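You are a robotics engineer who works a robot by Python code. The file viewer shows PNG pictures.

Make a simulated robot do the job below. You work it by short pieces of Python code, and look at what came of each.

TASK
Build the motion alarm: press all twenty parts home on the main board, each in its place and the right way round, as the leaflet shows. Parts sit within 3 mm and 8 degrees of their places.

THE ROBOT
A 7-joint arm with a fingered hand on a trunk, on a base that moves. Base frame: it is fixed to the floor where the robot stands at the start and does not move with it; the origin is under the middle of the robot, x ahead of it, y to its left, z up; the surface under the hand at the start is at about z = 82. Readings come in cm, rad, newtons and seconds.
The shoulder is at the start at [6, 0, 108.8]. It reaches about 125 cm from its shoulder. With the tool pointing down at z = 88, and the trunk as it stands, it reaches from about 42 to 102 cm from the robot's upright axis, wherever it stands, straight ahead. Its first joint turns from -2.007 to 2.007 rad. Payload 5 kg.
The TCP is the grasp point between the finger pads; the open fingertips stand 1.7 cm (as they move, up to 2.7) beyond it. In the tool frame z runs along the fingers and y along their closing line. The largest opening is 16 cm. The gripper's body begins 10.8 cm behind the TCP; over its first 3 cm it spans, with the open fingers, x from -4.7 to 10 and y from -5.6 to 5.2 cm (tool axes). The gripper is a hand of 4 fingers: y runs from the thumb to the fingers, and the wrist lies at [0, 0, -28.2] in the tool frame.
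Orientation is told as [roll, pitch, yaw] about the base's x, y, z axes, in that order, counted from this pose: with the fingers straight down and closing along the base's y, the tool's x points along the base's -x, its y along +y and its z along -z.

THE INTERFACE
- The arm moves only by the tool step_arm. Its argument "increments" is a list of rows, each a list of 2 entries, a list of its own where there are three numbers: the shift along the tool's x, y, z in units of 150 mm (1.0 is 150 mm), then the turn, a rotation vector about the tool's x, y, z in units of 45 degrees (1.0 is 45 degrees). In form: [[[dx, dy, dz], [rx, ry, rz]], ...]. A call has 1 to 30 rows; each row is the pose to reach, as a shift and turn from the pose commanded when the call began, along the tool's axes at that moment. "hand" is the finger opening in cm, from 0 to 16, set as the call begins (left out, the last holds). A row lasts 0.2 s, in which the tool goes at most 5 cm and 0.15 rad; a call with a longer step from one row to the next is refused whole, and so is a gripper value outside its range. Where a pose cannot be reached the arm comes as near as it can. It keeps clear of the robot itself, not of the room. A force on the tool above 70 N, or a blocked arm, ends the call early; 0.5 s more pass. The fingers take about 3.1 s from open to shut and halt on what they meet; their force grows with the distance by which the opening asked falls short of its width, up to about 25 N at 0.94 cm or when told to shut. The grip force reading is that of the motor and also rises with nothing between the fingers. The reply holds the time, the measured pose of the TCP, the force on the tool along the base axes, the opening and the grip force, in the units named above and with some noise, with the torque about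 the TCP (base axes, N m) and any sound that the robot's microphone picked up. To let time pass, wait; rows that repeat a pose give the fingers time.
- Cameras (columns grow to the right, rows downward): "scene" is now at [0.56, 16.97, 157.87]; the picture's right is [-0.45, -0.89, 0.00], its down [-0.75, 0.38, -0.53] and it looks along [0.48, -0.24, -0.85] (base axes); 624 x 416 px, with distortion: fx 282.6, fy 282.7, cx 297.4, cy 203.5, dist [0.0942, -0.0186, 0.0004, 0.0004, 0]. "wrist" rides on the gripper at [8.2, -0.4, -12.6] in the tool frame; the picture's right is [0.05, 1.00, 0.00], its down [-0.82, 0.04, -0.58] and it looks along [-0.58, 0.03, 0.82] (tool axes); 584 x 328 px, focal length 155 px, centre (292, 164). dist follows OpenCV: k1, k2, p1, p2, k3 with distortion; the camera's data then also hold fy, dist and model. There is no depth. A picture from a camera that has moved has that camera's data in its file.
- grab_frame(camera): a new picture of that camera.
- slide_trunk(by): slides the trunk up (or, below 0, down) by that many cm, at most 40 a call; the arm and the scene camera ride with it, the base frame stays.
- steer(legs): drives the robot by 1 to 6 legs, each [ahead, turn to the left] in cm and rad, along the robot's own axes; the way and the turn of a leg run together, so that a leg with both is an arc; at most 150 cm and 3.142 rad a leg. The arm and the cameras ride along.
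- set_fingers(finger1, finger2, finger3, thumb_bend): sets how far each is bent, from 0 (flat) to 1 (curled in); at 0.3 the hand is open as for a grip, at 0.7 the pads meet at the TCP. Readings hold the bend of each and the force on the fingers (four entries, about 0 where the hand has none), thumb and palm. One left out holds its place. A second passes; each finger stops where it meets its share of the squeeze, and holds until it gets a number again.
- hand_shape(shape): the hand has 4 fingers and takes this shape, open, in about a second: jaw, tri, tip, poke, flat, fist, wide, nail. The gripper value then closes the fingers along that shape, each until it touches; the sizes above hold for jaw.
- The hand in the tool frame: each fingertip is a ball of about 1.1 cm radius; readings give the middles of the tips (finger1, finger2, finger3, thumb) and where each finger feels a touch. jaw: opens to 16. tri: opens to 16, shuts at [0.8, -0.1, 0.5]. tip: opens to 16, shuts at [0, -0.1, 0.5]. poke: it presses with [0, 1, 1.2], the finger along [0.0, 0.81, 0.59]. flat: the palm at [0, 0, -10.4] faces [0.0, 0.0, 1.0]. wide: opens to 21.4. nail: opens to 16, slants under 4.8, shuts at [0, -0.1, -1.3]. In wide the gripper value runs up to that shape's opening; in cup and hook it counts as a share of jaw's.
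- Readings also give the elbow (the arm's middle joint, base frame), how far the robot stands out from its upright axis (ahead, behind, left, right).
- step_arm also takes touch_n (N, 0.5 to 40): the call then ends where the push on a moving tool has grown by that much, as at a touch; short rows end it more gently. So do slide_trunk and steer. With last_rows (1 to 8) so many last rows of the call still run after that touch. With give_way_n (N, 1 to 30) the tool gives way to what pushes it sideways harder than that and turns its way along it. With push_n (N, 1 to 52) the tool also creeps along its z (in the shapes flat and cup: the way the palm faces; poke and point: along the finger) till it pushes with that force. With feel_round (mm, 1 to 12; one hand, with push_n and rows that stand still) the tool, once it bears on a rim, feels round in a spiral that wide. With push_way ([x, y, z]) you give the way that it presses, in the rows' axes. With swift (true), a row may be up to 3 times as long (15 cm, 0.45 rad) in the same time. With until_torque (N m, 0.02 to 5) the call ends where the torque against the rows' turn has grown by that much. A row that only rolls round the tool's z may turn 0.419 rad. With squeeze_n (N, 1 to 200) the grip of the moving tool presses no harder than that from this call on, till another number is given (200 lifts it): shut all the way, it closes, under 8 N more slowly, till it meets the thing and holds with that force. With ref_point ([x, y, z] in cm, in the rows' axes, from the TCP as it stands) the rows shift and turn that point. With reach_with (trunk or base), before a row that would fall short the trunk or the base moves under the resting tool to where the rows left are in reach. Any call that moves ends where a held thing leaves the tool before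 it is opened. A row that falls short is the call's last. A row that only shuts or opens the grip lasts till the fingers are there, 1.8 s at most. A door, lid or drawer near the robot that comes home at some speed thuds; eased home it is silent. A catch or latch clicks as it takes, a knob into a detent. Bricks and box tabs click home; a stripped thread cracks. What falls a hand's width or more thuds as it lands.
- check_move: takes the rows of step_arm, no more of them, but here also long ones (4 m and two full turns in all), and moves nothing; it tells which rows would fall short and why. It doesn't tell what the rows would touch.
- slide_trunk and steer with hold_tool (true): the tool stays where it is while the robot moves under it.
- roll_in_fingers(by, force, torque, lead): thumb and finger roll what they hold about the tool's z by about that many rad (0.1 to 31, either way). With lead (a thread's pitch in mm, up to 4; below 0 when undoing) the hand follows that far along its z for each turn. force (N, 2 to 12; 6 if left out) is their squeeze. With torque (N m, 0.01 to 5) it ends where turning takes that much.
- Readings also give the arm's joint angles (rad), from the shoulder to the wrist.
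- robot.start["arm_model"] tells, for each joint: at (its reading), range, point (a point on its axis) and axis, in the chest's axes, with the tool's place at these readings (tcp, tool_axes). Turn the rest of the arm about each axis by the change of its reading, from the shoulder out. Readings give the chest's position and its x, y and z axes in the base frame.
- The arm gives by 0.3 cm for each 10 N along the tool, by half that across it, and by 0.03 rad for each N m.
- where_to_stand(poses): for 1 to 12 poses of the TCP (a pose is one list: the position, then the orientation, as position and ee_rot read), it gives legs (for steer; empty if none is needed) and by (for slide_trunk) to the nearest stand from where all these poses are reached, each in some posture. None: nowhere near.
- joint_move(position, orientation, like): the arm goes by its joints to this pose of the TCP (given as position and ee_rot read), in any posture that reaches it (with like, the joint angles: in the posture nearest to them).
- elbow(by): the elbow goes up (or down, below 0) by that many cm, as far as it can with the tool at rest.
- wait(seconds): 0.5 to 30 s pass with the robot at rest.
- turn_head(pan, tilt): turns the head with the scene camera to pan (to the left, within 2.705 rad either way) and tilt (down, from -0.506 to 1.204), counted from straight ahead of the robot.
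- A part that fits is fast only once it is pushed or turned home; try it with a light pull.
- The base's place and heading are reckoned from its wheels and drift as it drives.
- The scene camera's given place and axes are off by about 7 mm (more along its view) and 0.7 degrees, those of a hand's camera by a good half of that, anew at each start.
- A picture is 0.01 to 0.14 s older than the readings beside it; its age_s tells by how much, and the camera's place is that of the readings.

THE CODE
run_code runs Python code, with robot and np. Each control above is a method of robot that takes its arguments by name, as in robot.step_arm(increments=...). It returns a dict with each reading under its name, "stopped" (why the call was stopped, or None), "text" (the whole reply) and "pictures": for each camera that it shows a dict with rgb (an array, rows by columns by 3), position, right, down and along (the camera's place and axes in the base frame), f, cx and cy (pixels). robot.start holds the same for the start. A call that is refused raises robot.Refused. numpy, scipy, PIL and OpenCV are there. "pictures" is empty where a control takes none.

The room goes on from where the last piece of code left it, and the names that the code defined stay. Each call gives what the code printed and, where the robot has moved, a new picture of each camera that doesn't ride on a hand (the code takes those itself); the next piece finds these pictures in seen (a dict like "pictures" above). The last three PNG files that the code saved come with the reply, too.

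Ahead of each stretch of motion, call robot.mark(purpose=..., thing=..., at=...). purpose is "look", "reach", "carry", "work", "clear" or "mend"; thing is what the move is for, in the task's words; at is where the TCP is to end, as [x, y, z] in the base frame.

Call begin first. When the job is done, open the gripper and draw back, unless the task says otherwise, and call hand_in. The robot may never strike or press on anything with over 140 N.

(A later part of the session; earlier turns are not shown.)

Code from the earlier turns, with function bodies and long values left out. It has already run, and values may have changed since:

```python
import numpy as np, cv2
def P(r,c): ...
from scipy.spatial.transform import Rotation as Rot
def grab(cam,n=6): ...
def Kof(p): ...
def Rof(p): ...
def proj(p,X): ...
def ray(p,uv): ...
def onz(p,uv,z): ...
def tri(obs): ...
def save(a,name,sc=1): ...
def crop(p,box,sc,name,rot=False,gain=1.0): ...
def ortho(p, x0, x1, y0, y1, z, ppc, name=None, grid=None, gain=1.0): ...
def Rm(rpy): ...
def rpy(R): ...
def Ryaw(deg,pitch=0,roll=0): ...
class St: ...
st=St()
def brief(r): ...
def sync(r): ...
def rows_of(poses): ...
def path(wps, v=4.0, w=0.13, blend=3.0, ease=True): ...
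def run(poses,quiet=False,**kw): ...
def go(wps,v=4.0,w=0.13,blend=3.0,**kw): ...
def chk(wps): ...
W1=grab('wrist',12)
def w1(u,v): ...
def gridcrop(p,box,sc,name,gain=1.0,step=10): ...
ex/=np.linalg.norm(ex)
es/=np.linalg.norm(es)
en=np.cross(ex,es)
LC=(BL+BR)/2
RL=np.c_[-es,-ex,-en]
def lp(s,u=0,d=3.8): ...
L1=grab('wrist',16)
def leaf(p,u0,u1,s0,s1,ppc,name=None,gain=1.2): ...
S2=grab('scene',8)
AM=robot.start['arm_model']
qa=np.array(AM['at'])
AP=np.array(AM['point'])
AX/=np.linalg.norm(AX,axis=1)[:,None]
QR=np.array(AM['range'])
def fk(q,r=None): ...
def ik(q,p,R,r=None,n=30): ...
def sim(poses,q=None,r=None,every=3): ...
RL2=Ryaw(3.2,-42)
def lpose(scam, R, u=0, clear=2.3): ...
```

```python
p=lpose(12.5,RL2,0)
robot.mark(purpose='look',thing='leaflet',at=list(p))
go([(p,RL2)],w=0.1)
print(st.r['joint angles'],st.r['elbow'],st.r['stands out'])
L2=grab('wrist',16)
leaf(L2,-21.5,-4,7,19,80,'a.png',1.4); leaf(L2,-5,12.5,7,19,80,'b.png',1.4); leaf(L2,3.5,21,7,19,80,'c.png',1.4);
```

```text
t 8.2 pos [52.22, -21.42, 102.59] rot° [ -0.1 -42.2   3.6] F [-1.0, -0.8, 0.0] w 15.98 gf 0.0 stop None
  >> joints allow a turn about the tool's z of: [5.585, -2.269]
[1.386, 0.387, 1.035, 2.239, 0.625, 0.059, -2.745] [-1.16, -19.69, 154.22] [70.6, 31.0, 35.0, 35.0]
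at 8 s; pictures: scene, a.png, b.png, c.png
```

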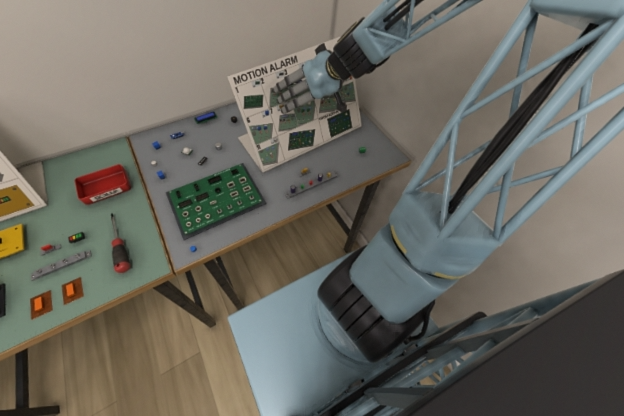

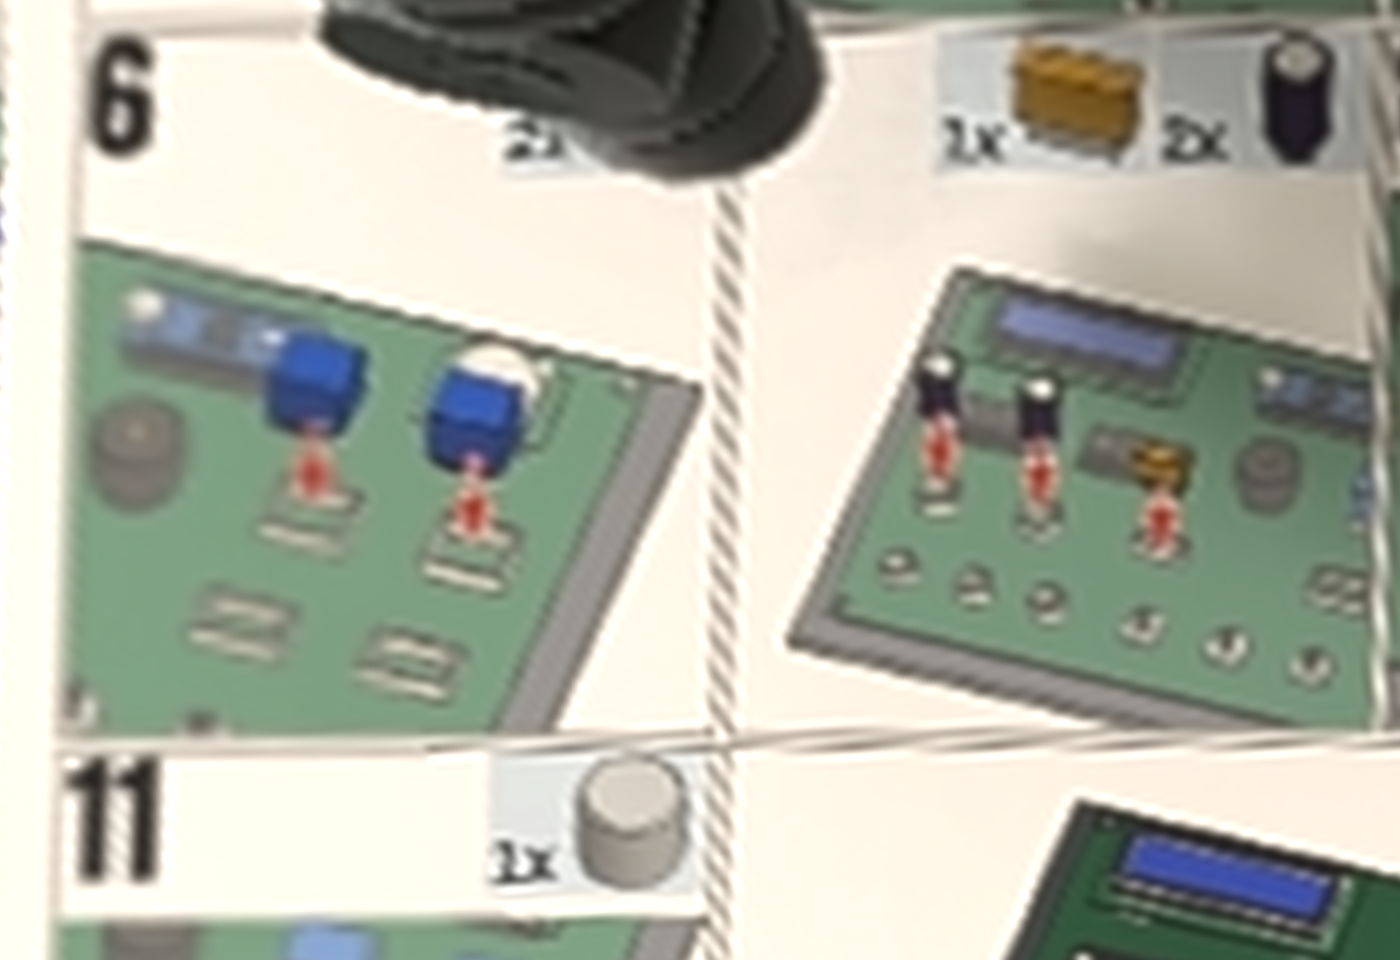

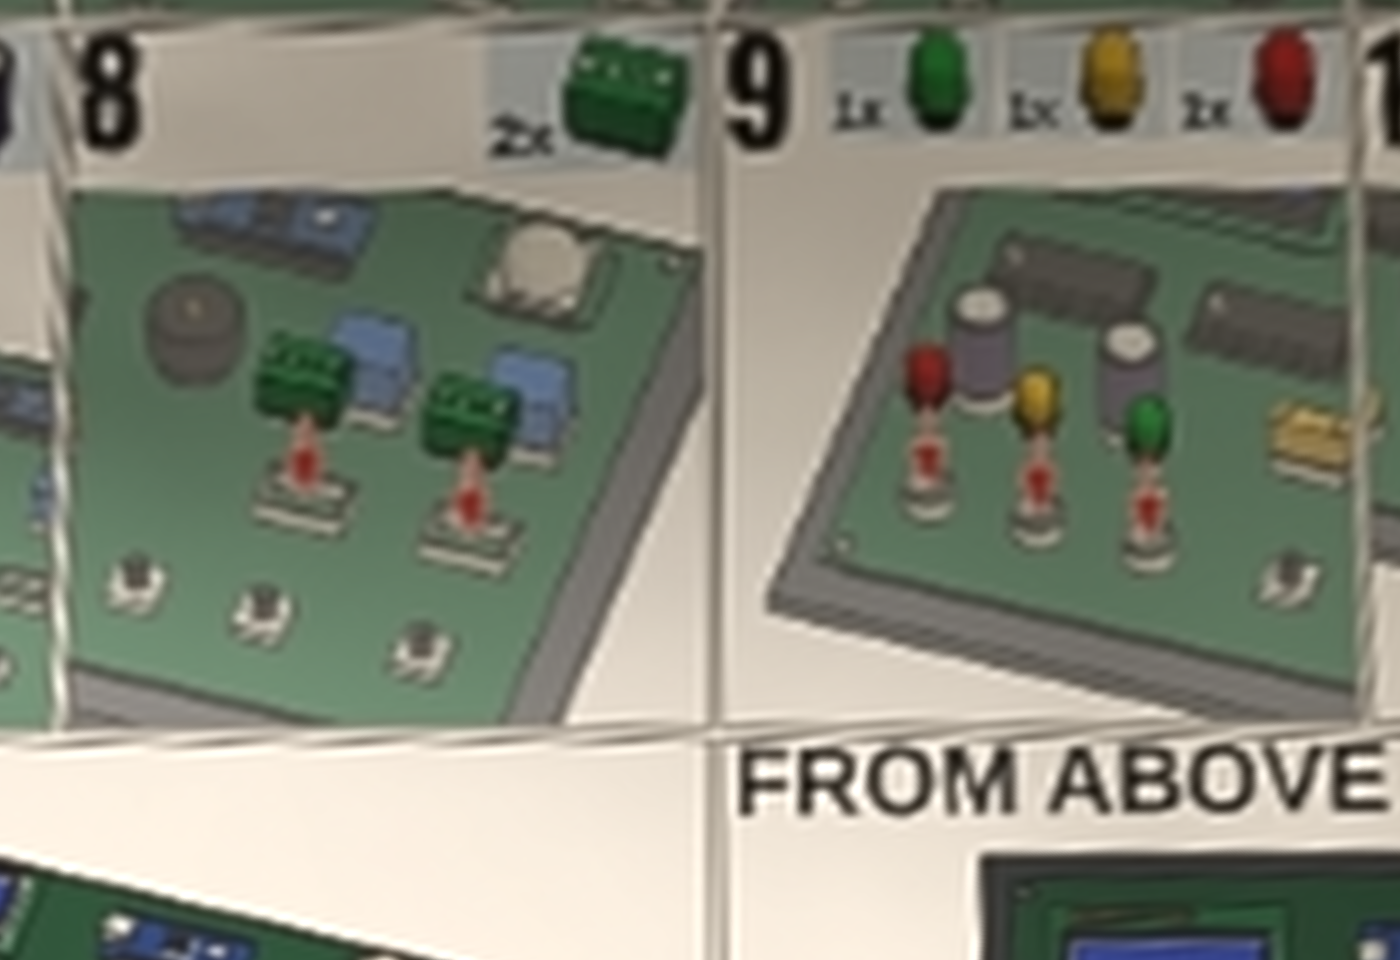

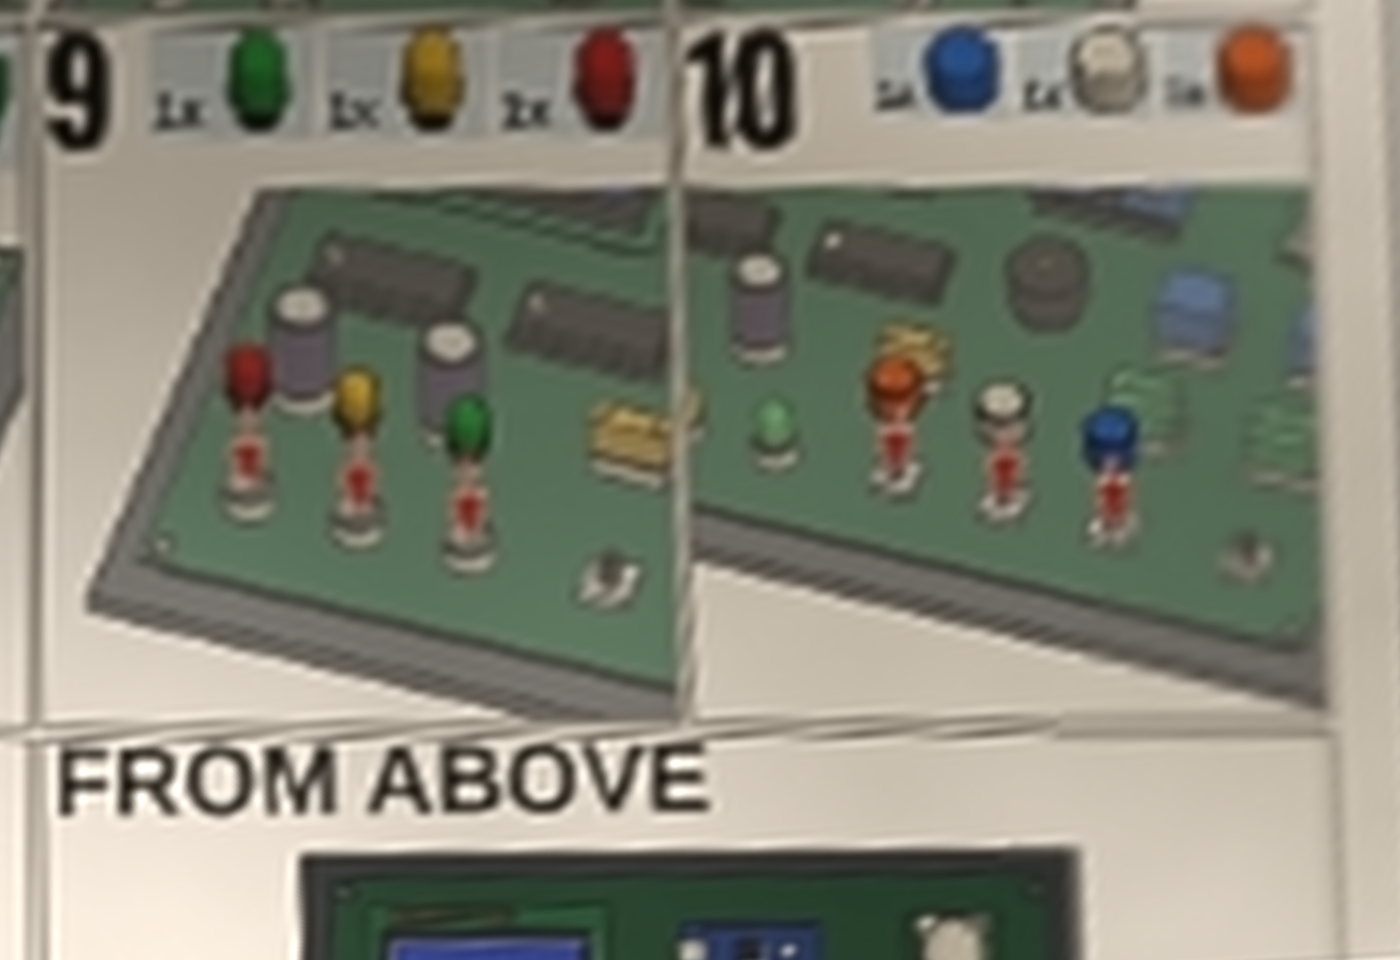

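```python
p=lpose(4.6,RL2,0,2.0)
robot.mark(purpose='look',thing='leaflet',at=list(p))
go([(p,RL2)],w=0.1)
print(st.r['joint angles'],st.r['elbow'],st.r['stands out'])
L3=grab('wrist',24)
leaf(L3,-21.5,-4,0,11,80,'a.png',1.3); leaf(L3,-10,2,0.5,9,110,'b.png',1.7); leaf(L3,6,19,0.5,9,110,'c.png',1.7);
```

```text
t 9.4 pos [48.95, -21.71, 95.5] rot° [ -0.1 -42.2   3.6] F [0.1, 0.0, -1.1] w 15.98 gf 0.1 stop None
  >> joints allow a turn about the tool's z of: [6.283, -2.094]
[1.422, 0.543, 1.045, 2.342, 0.312, -0.124, -2.555] [-1.1, -26.73, 150.46] [67.3, 31.0, 35.0, 35.3]
at 9 s; pictures: scene, a.png, b.png, c.png
```

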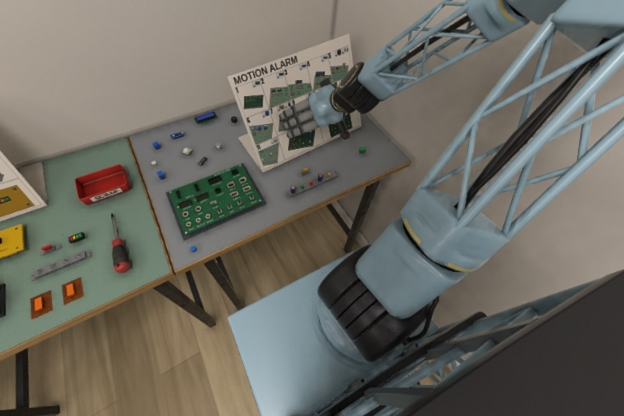

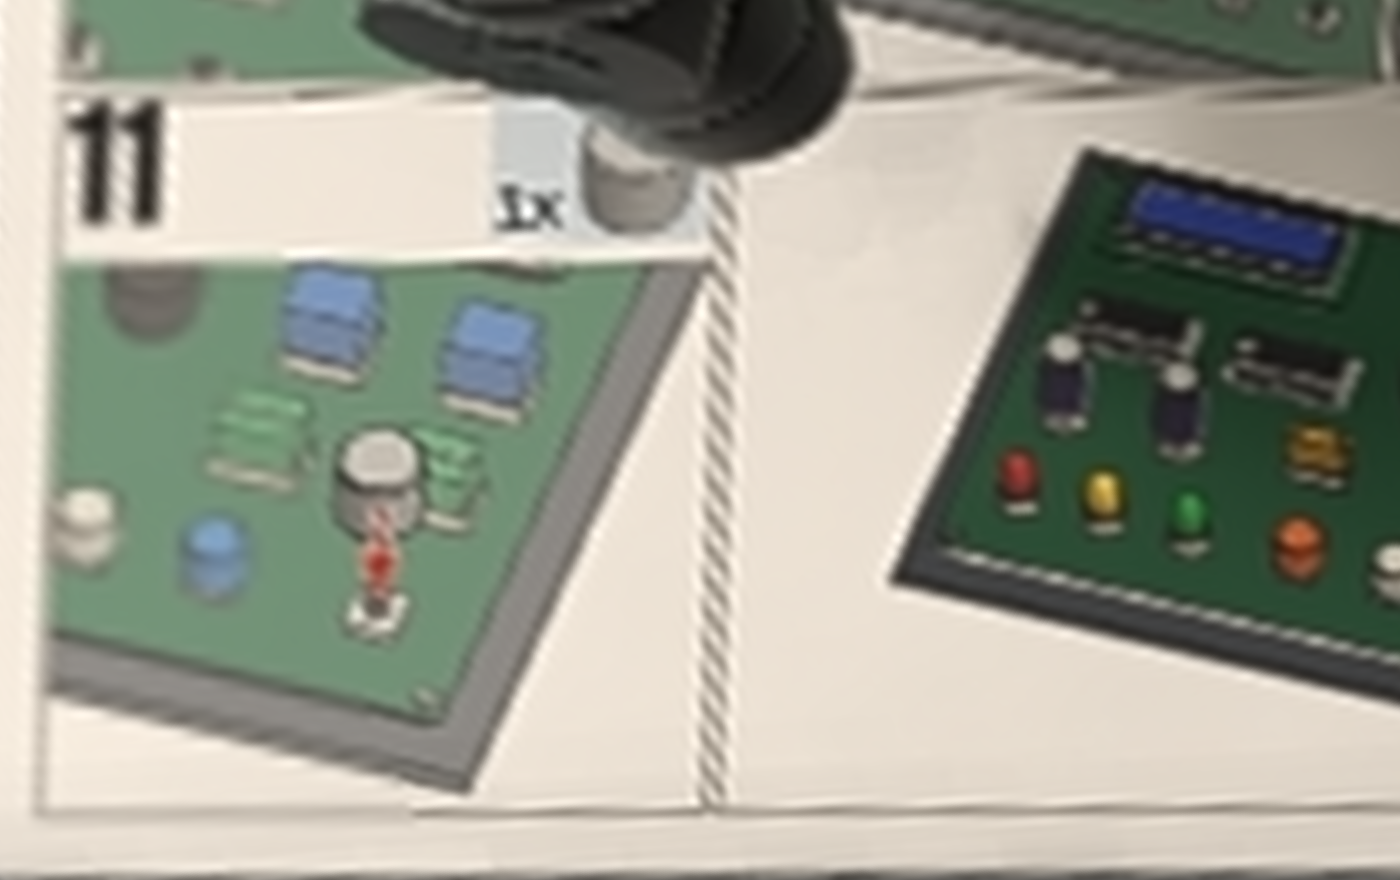

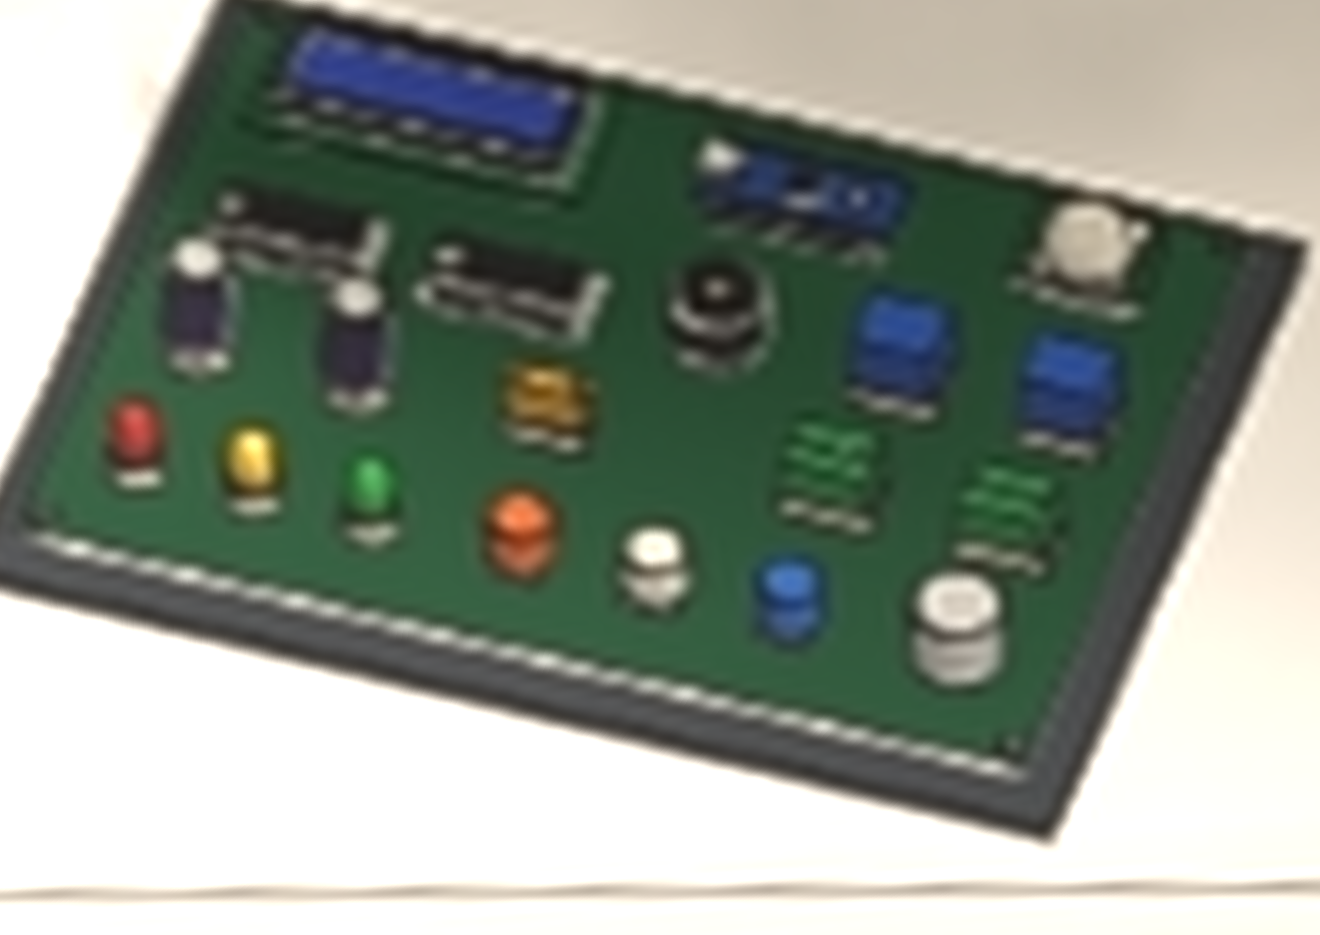

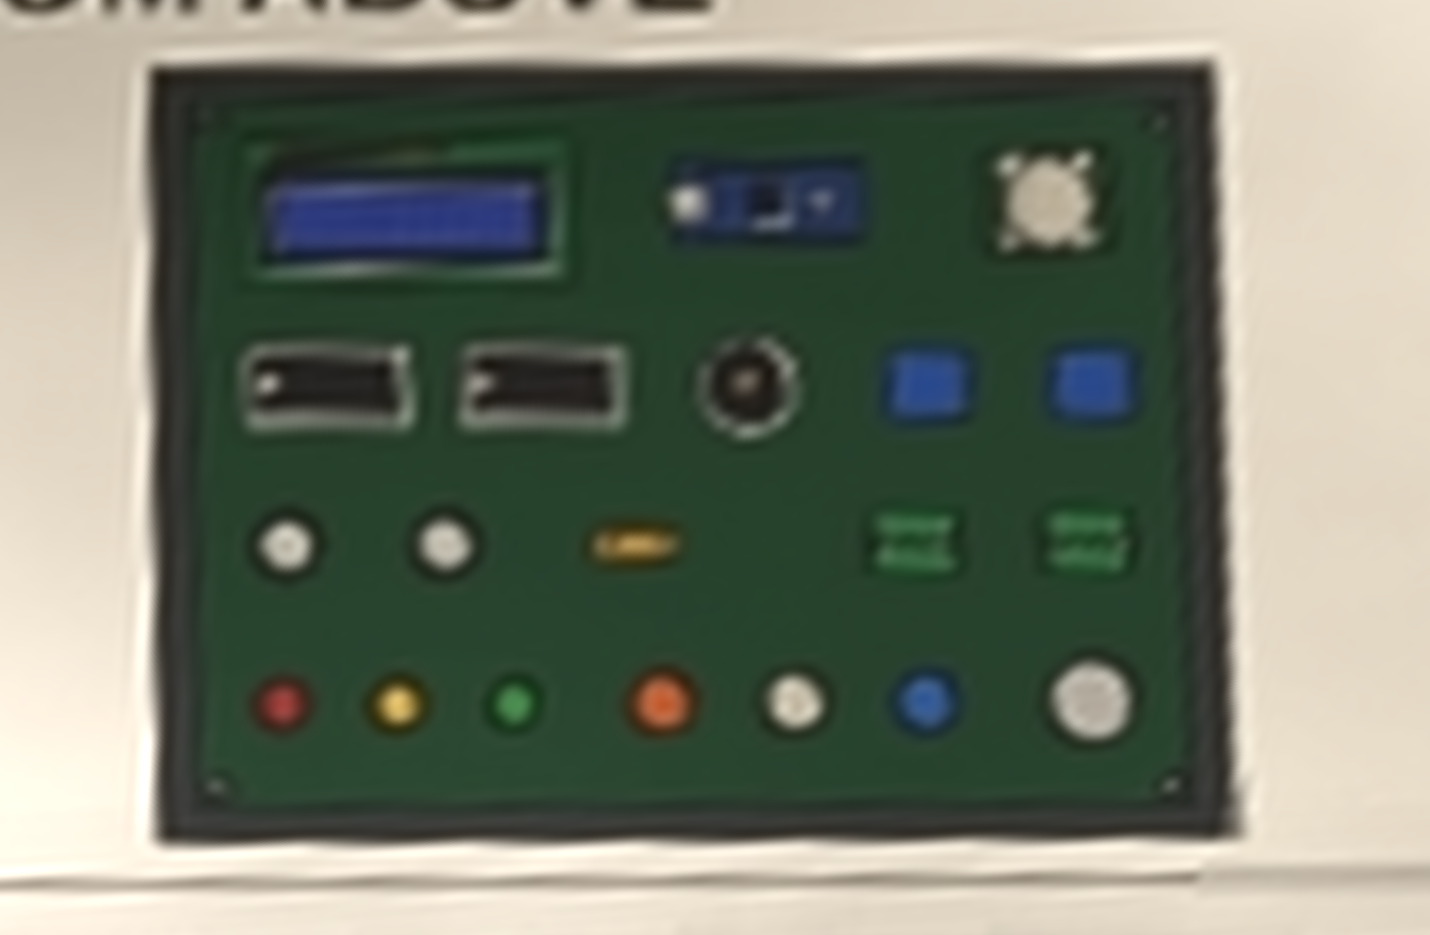

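```python
PICS={}
def snap(name,n=8):
    p=grab('wrist',n); p['tcp']=st.p.copy(); p['R']=st.R.copy(); p['r']={k:v for k,v in st.r.items() if k not in('pictures','text')}
    PICS[name]=p; return p
for k,v in dict(W1=W1,L1=L1,L2=L2,L3=L3).items(): PICS[k]=v
ps=[robot.grab_frame(camera='wrist')['pictures']['wrist'] for _ in range(4)]
for q in ps: print(q['position'],q['along'],q['right'])
print(np.std([q['rgb'].astype(float) for q in ps],0).mean())
wps=[((44,-12,98),Ryaw(0,-22)),((48,16,95),Ryaw(-10))]
sim(path(wps))
robot.mark(purpose='reach',thing='chip',at=[48,16,95])
go(wps,blend=8)
B1=snap('B1',12)
crop(B1,(0,0,584,328),2.4,'b.png',True,1.1)
ortho(B1,31,53,2,32,82.5,45,'a.png',2,1.2)
print(st.r['joint angles'],st.r['elbow'],st.r['stands out'])
```

```text
[ 34.39 -22.93  99.08] [ 0.9718  0.09   -0.2182] [-0.0999  0.9944 -0.0345]
[ 34.39 -22.93  99.08] [ 0.9718  0.09   -0.2182] [-0.0999  0.9944 -0.0345]
[ 34.39 -22.93  99.08] [ 0.9718  0.09   -0.2182] [-0.0999  0.9944 -0.0345]
[ 34.39 -22.93  99.08] [ 0.9718  0.09   -0.2182] [-0.0999  0.9944 -0.0345]
5.005873572580968
[ 1.35  0.44  0.99  2.35  0.38 -0.06 -2.52] elb [ 1.00e-01 -2.20e+01  1.53e+02] err 0.0
[ 0.39  0.16  0.18  2.31  0.14  0.33 -1.89] elb [  3.   -3.9 157.5] err 0.0
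[ 0.07  0.23  0.11  2.21 -0.09  0.5  -1.39] elb [  7.   -0.7 156.5] err 0.0
[-0.11  0.35  0.14  2.04 -0.1   0.7  -1.12] elb [ 12.4   2.7 154.3] err 0.0
[-0.16  0.4   0.15  1.97 -0.08  0.78 -1.05] elb [ 14.7   4.2 153. ] err 0.0
t 13.1 pos [47.98, 15.87, 94.88] rot° [-0.2 -0.1 -9.7] F [0.4, 0.1, -0.1] w 15.98 gf 0.1 stop None
  >> joints allow a turn about the tool's z of: [5.061, -2.793]
[-0.009, 0.422, 0.328, 1.967, -0.192, 0.784, -0.958] [15.53, 1.58, 152.49] [69.3, 31.0, 35.0, 35.0]
at 13 s; pictures: scene, b.png, a.png
```

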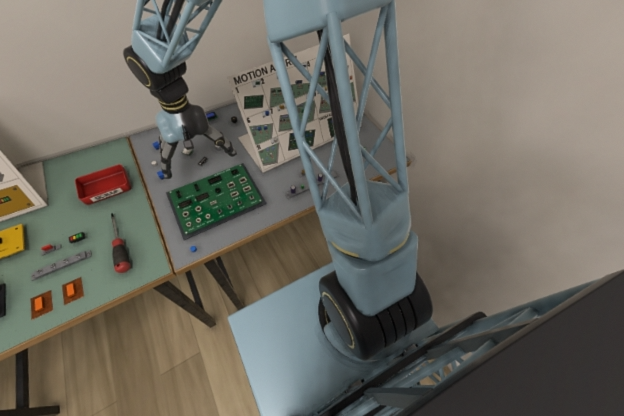

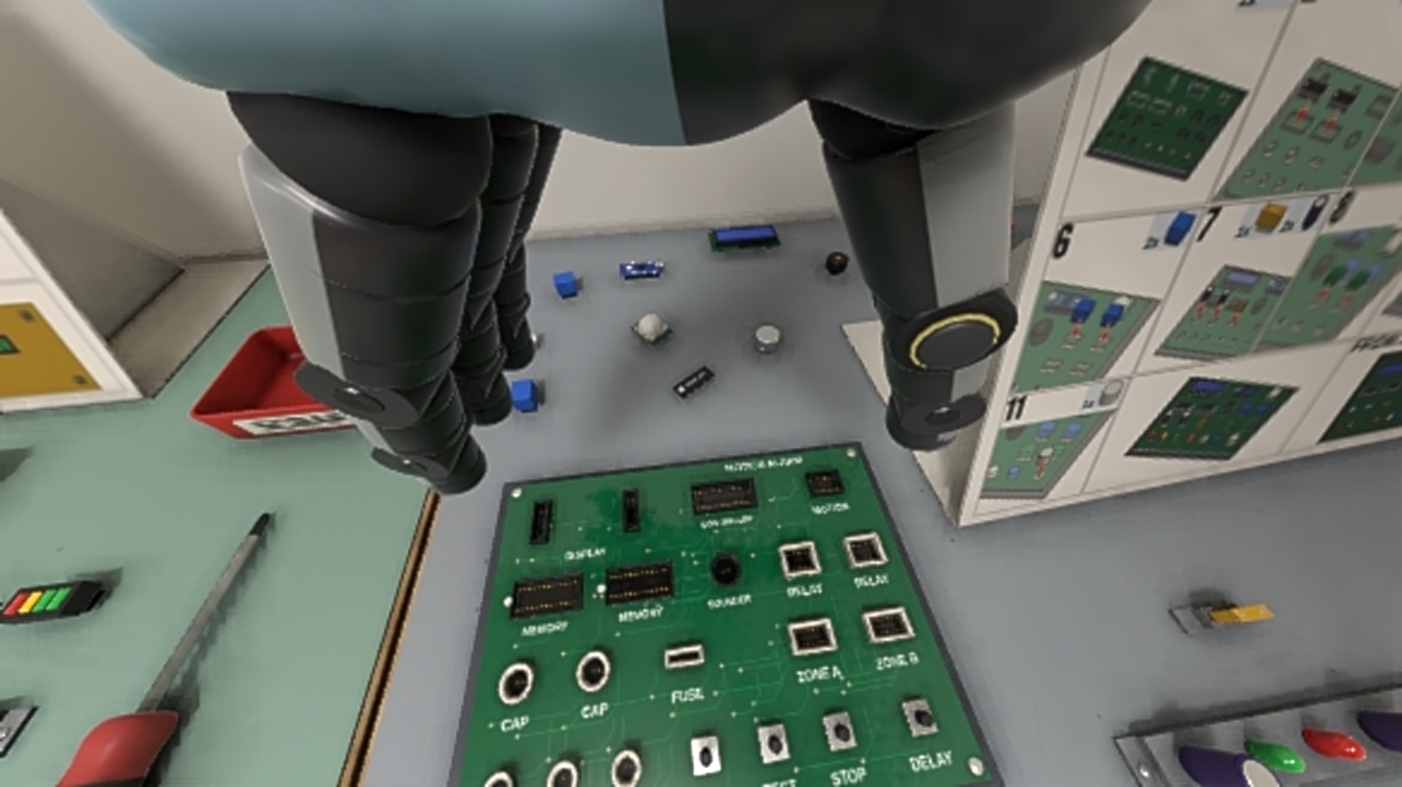

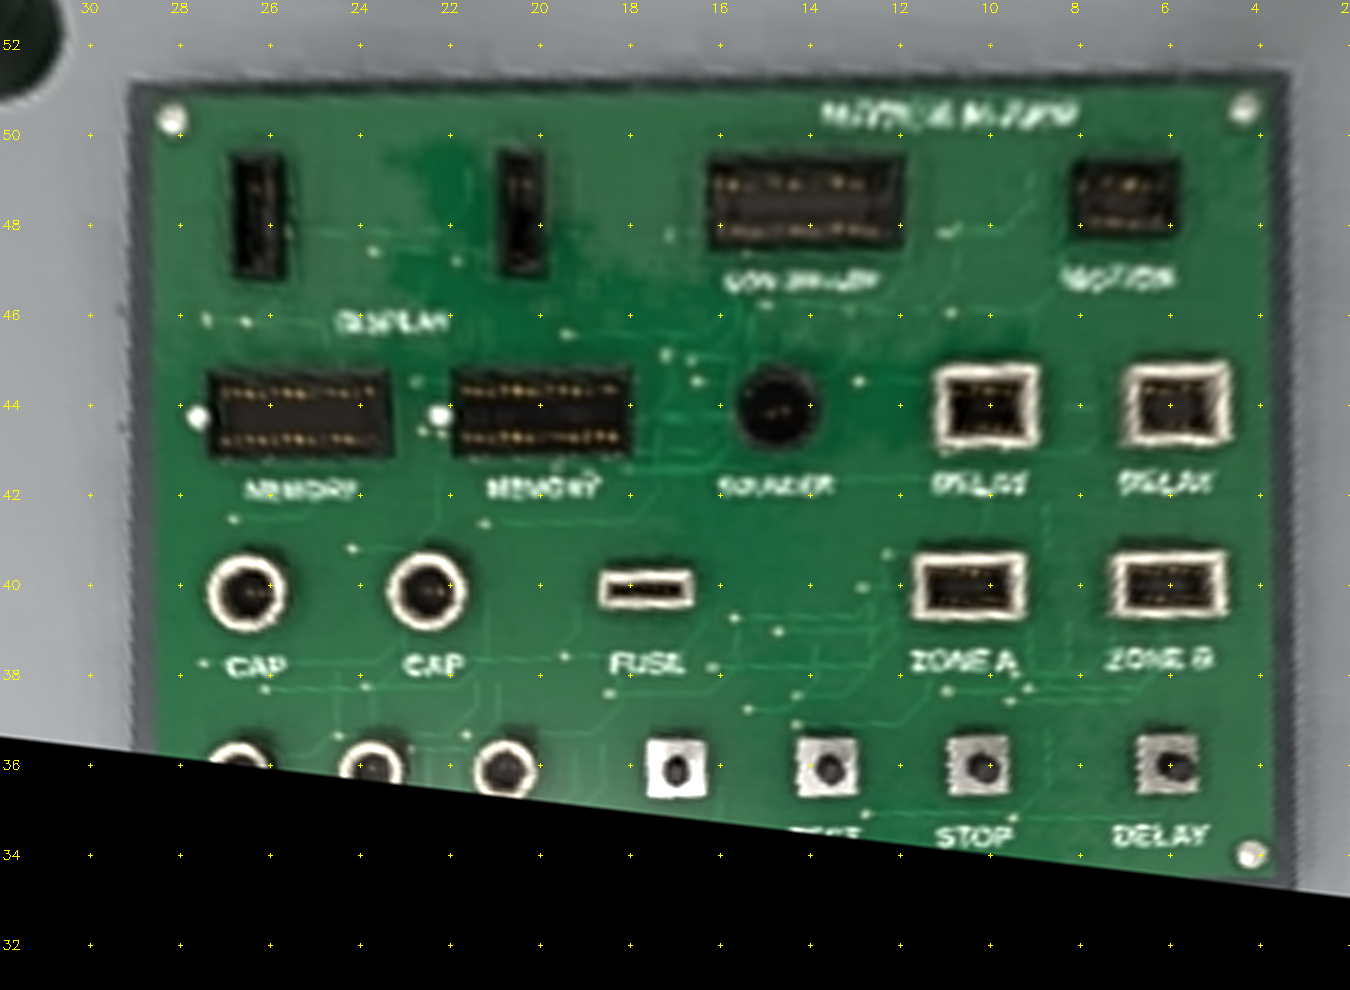

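```python
def b1(u,v): return (584-u/2.4-0.5,328-v/2.4-0.5)
print(onz(B1,[b1(682,391),b1(694,382),b1(707,373)],82.3))
robot.mark(purpose='reach',thing='chip',at=[58.7,15.4,89])
r=robot.hand_shape(shape='nail'); st.r=r; print(r['text'])
r=go([((58.3,15.4,89),Ryaw(-54))],hand=2.6); print(r['text'])
C1=snap('C1',12)
crop(C1,(0,0,584,328),2.4,'b.png',True,1.1)
```

```text
[[57.74051189 16.13468474 82.3       ]
 [58.54936692 15.04921498 82.3       ]
 [59.37739586 13.83983226 82.3       ]]
clock: 14.0
position: [47.99, 15.83, 94.86]
ee_rot: [0.0, -0.002, -0.17]
ft_force: [-0.2, -0.3, 0.4]
ft_torque: [0.02, -0.01, 0.01]
gripper_width: 15.98
grasp_force: 0.0
shape: nail
bend: [0.06, 0.3, 0.06, 0.24]
finger forces: [0.0, 0.0, 0.0, 0.0, 0.0, 0.0]
fingertips: [[2.98, 12.13, -1.16], [-0.02, 8.96, 0.57], [-2.99, 12.07, -1.16], [-0.03, -9.23, 0.42]]
joint angles: [-0.005, 0.422, 0.33, 1.967, -0.19, 0.782, -0.962]
elbow: [15.41, 1.25, 152.81]
trunk travel left (down, up): [-44.3, 54.7]
robot x, y, heading: [-14.66, -0.41, -0.003]
stands out: [69.3, 31.0, 35.0, 35.0]
chest position: [-14.49, 0.05, 108.86]
chest axes: [[1.0, -0.0043, -0.0001], [0.0043, 1.0, -0.0001], [0.0001, 0.0001, 1.0]]
head pan, tilt: [-0.471, 1.007]
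t 16.2 pos [58.26, 15.53, 88.98] rot° [  0.2   0.3 -53.9] F [-0.3, 0.4, 0.8] w 4.57 gf 0.0 stop None
  >> joints allow a turn about the tool's z of: [4.189, -3.316]
clock: 16.2
position: [58.26, 15.53, 88.98]
ee_rot: [0.003, 0.005, -0.94]
ft_force: [-0.3, 0.4, 0.8]
ft_torque: [0.0, 0.0, -0.03]
gripper_width: 4.57
grasp_force: 0.0
shape: nail
bend: [0.01, 0.68, 0.02, 0.43]
finger forces: [0.1, 0.0, 0.0, 0.1, 0.0, 0.0]
fingertips: [[3.03, 12.47, -1.53], [-0.03, 2.56, -1.14], [-3.0, 12.45, -1.48], [0.0, -4.17, -0.56]]
joint angles: [-0.127, 0.634, 0.14, 1.723, -0.108, 0.792, -0.319]
elbow: [24.09, 4.81, 146.48]
joints allow a turn about the tool's z of: [4.189, -3.316]
trunk travel left (down, up): [-44.3, 54.7]
robot x, y, heading: [-14.66, -0.41, -0.003]
stands out: [86.4, 31.0, 35.0, 35.0]
chest position: [-14.48, 0.05, 108.84]
chest axes: [[1.0, -0.0043, -0.0002], [0.0043, 1.0, -0.0001], [0.0002, 0.0001, 1.0]]
head pan, tilt: [-0.471, 1.007]
at 16 s; pictures: scene, b.png
```

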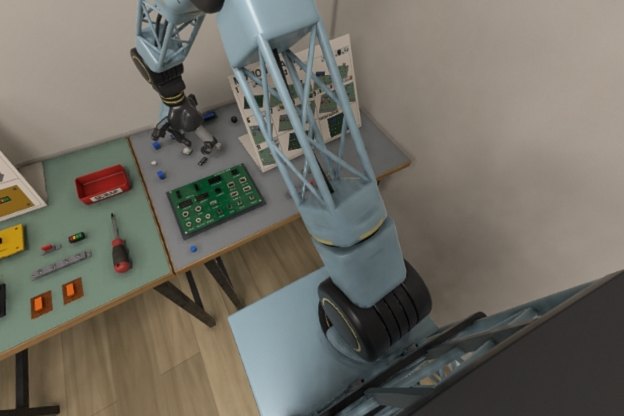

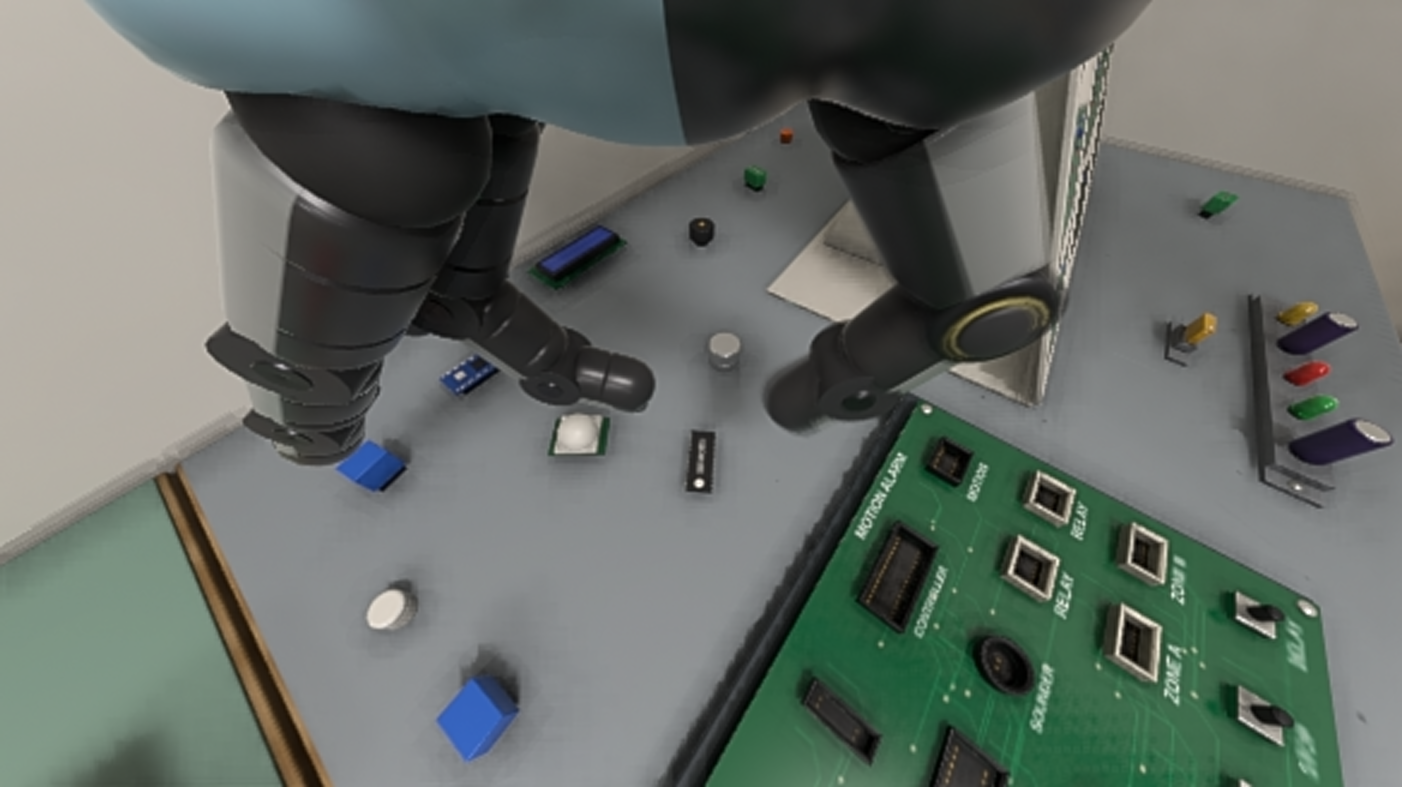

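```python
C1=snap('C1',16)
gridcrop(C1,(200,110,420,230),6,'a.png',1.8)
S3=grab('scene',12); crop(S3,(130,70,250,190),8,'c.png',gain=1.4)
ortho(C1,31,53,2,32,82.5,45,'b.png',2,1.2);
Rc=Rof(C1); print(st.R.T@(C1['position']-st.p), Rc@st.R)
```

```text
[  8.22458371  -0.55092908 -12.56      ] [[ 0.0560771   0.99842332 -0.00249712]
 [-0.81707271  0.04445376 -0.57481827]
 [-0.57380096  0.03427447  0.81827729]]
at 17 s; pictures: a.png, c.png, b.png
```

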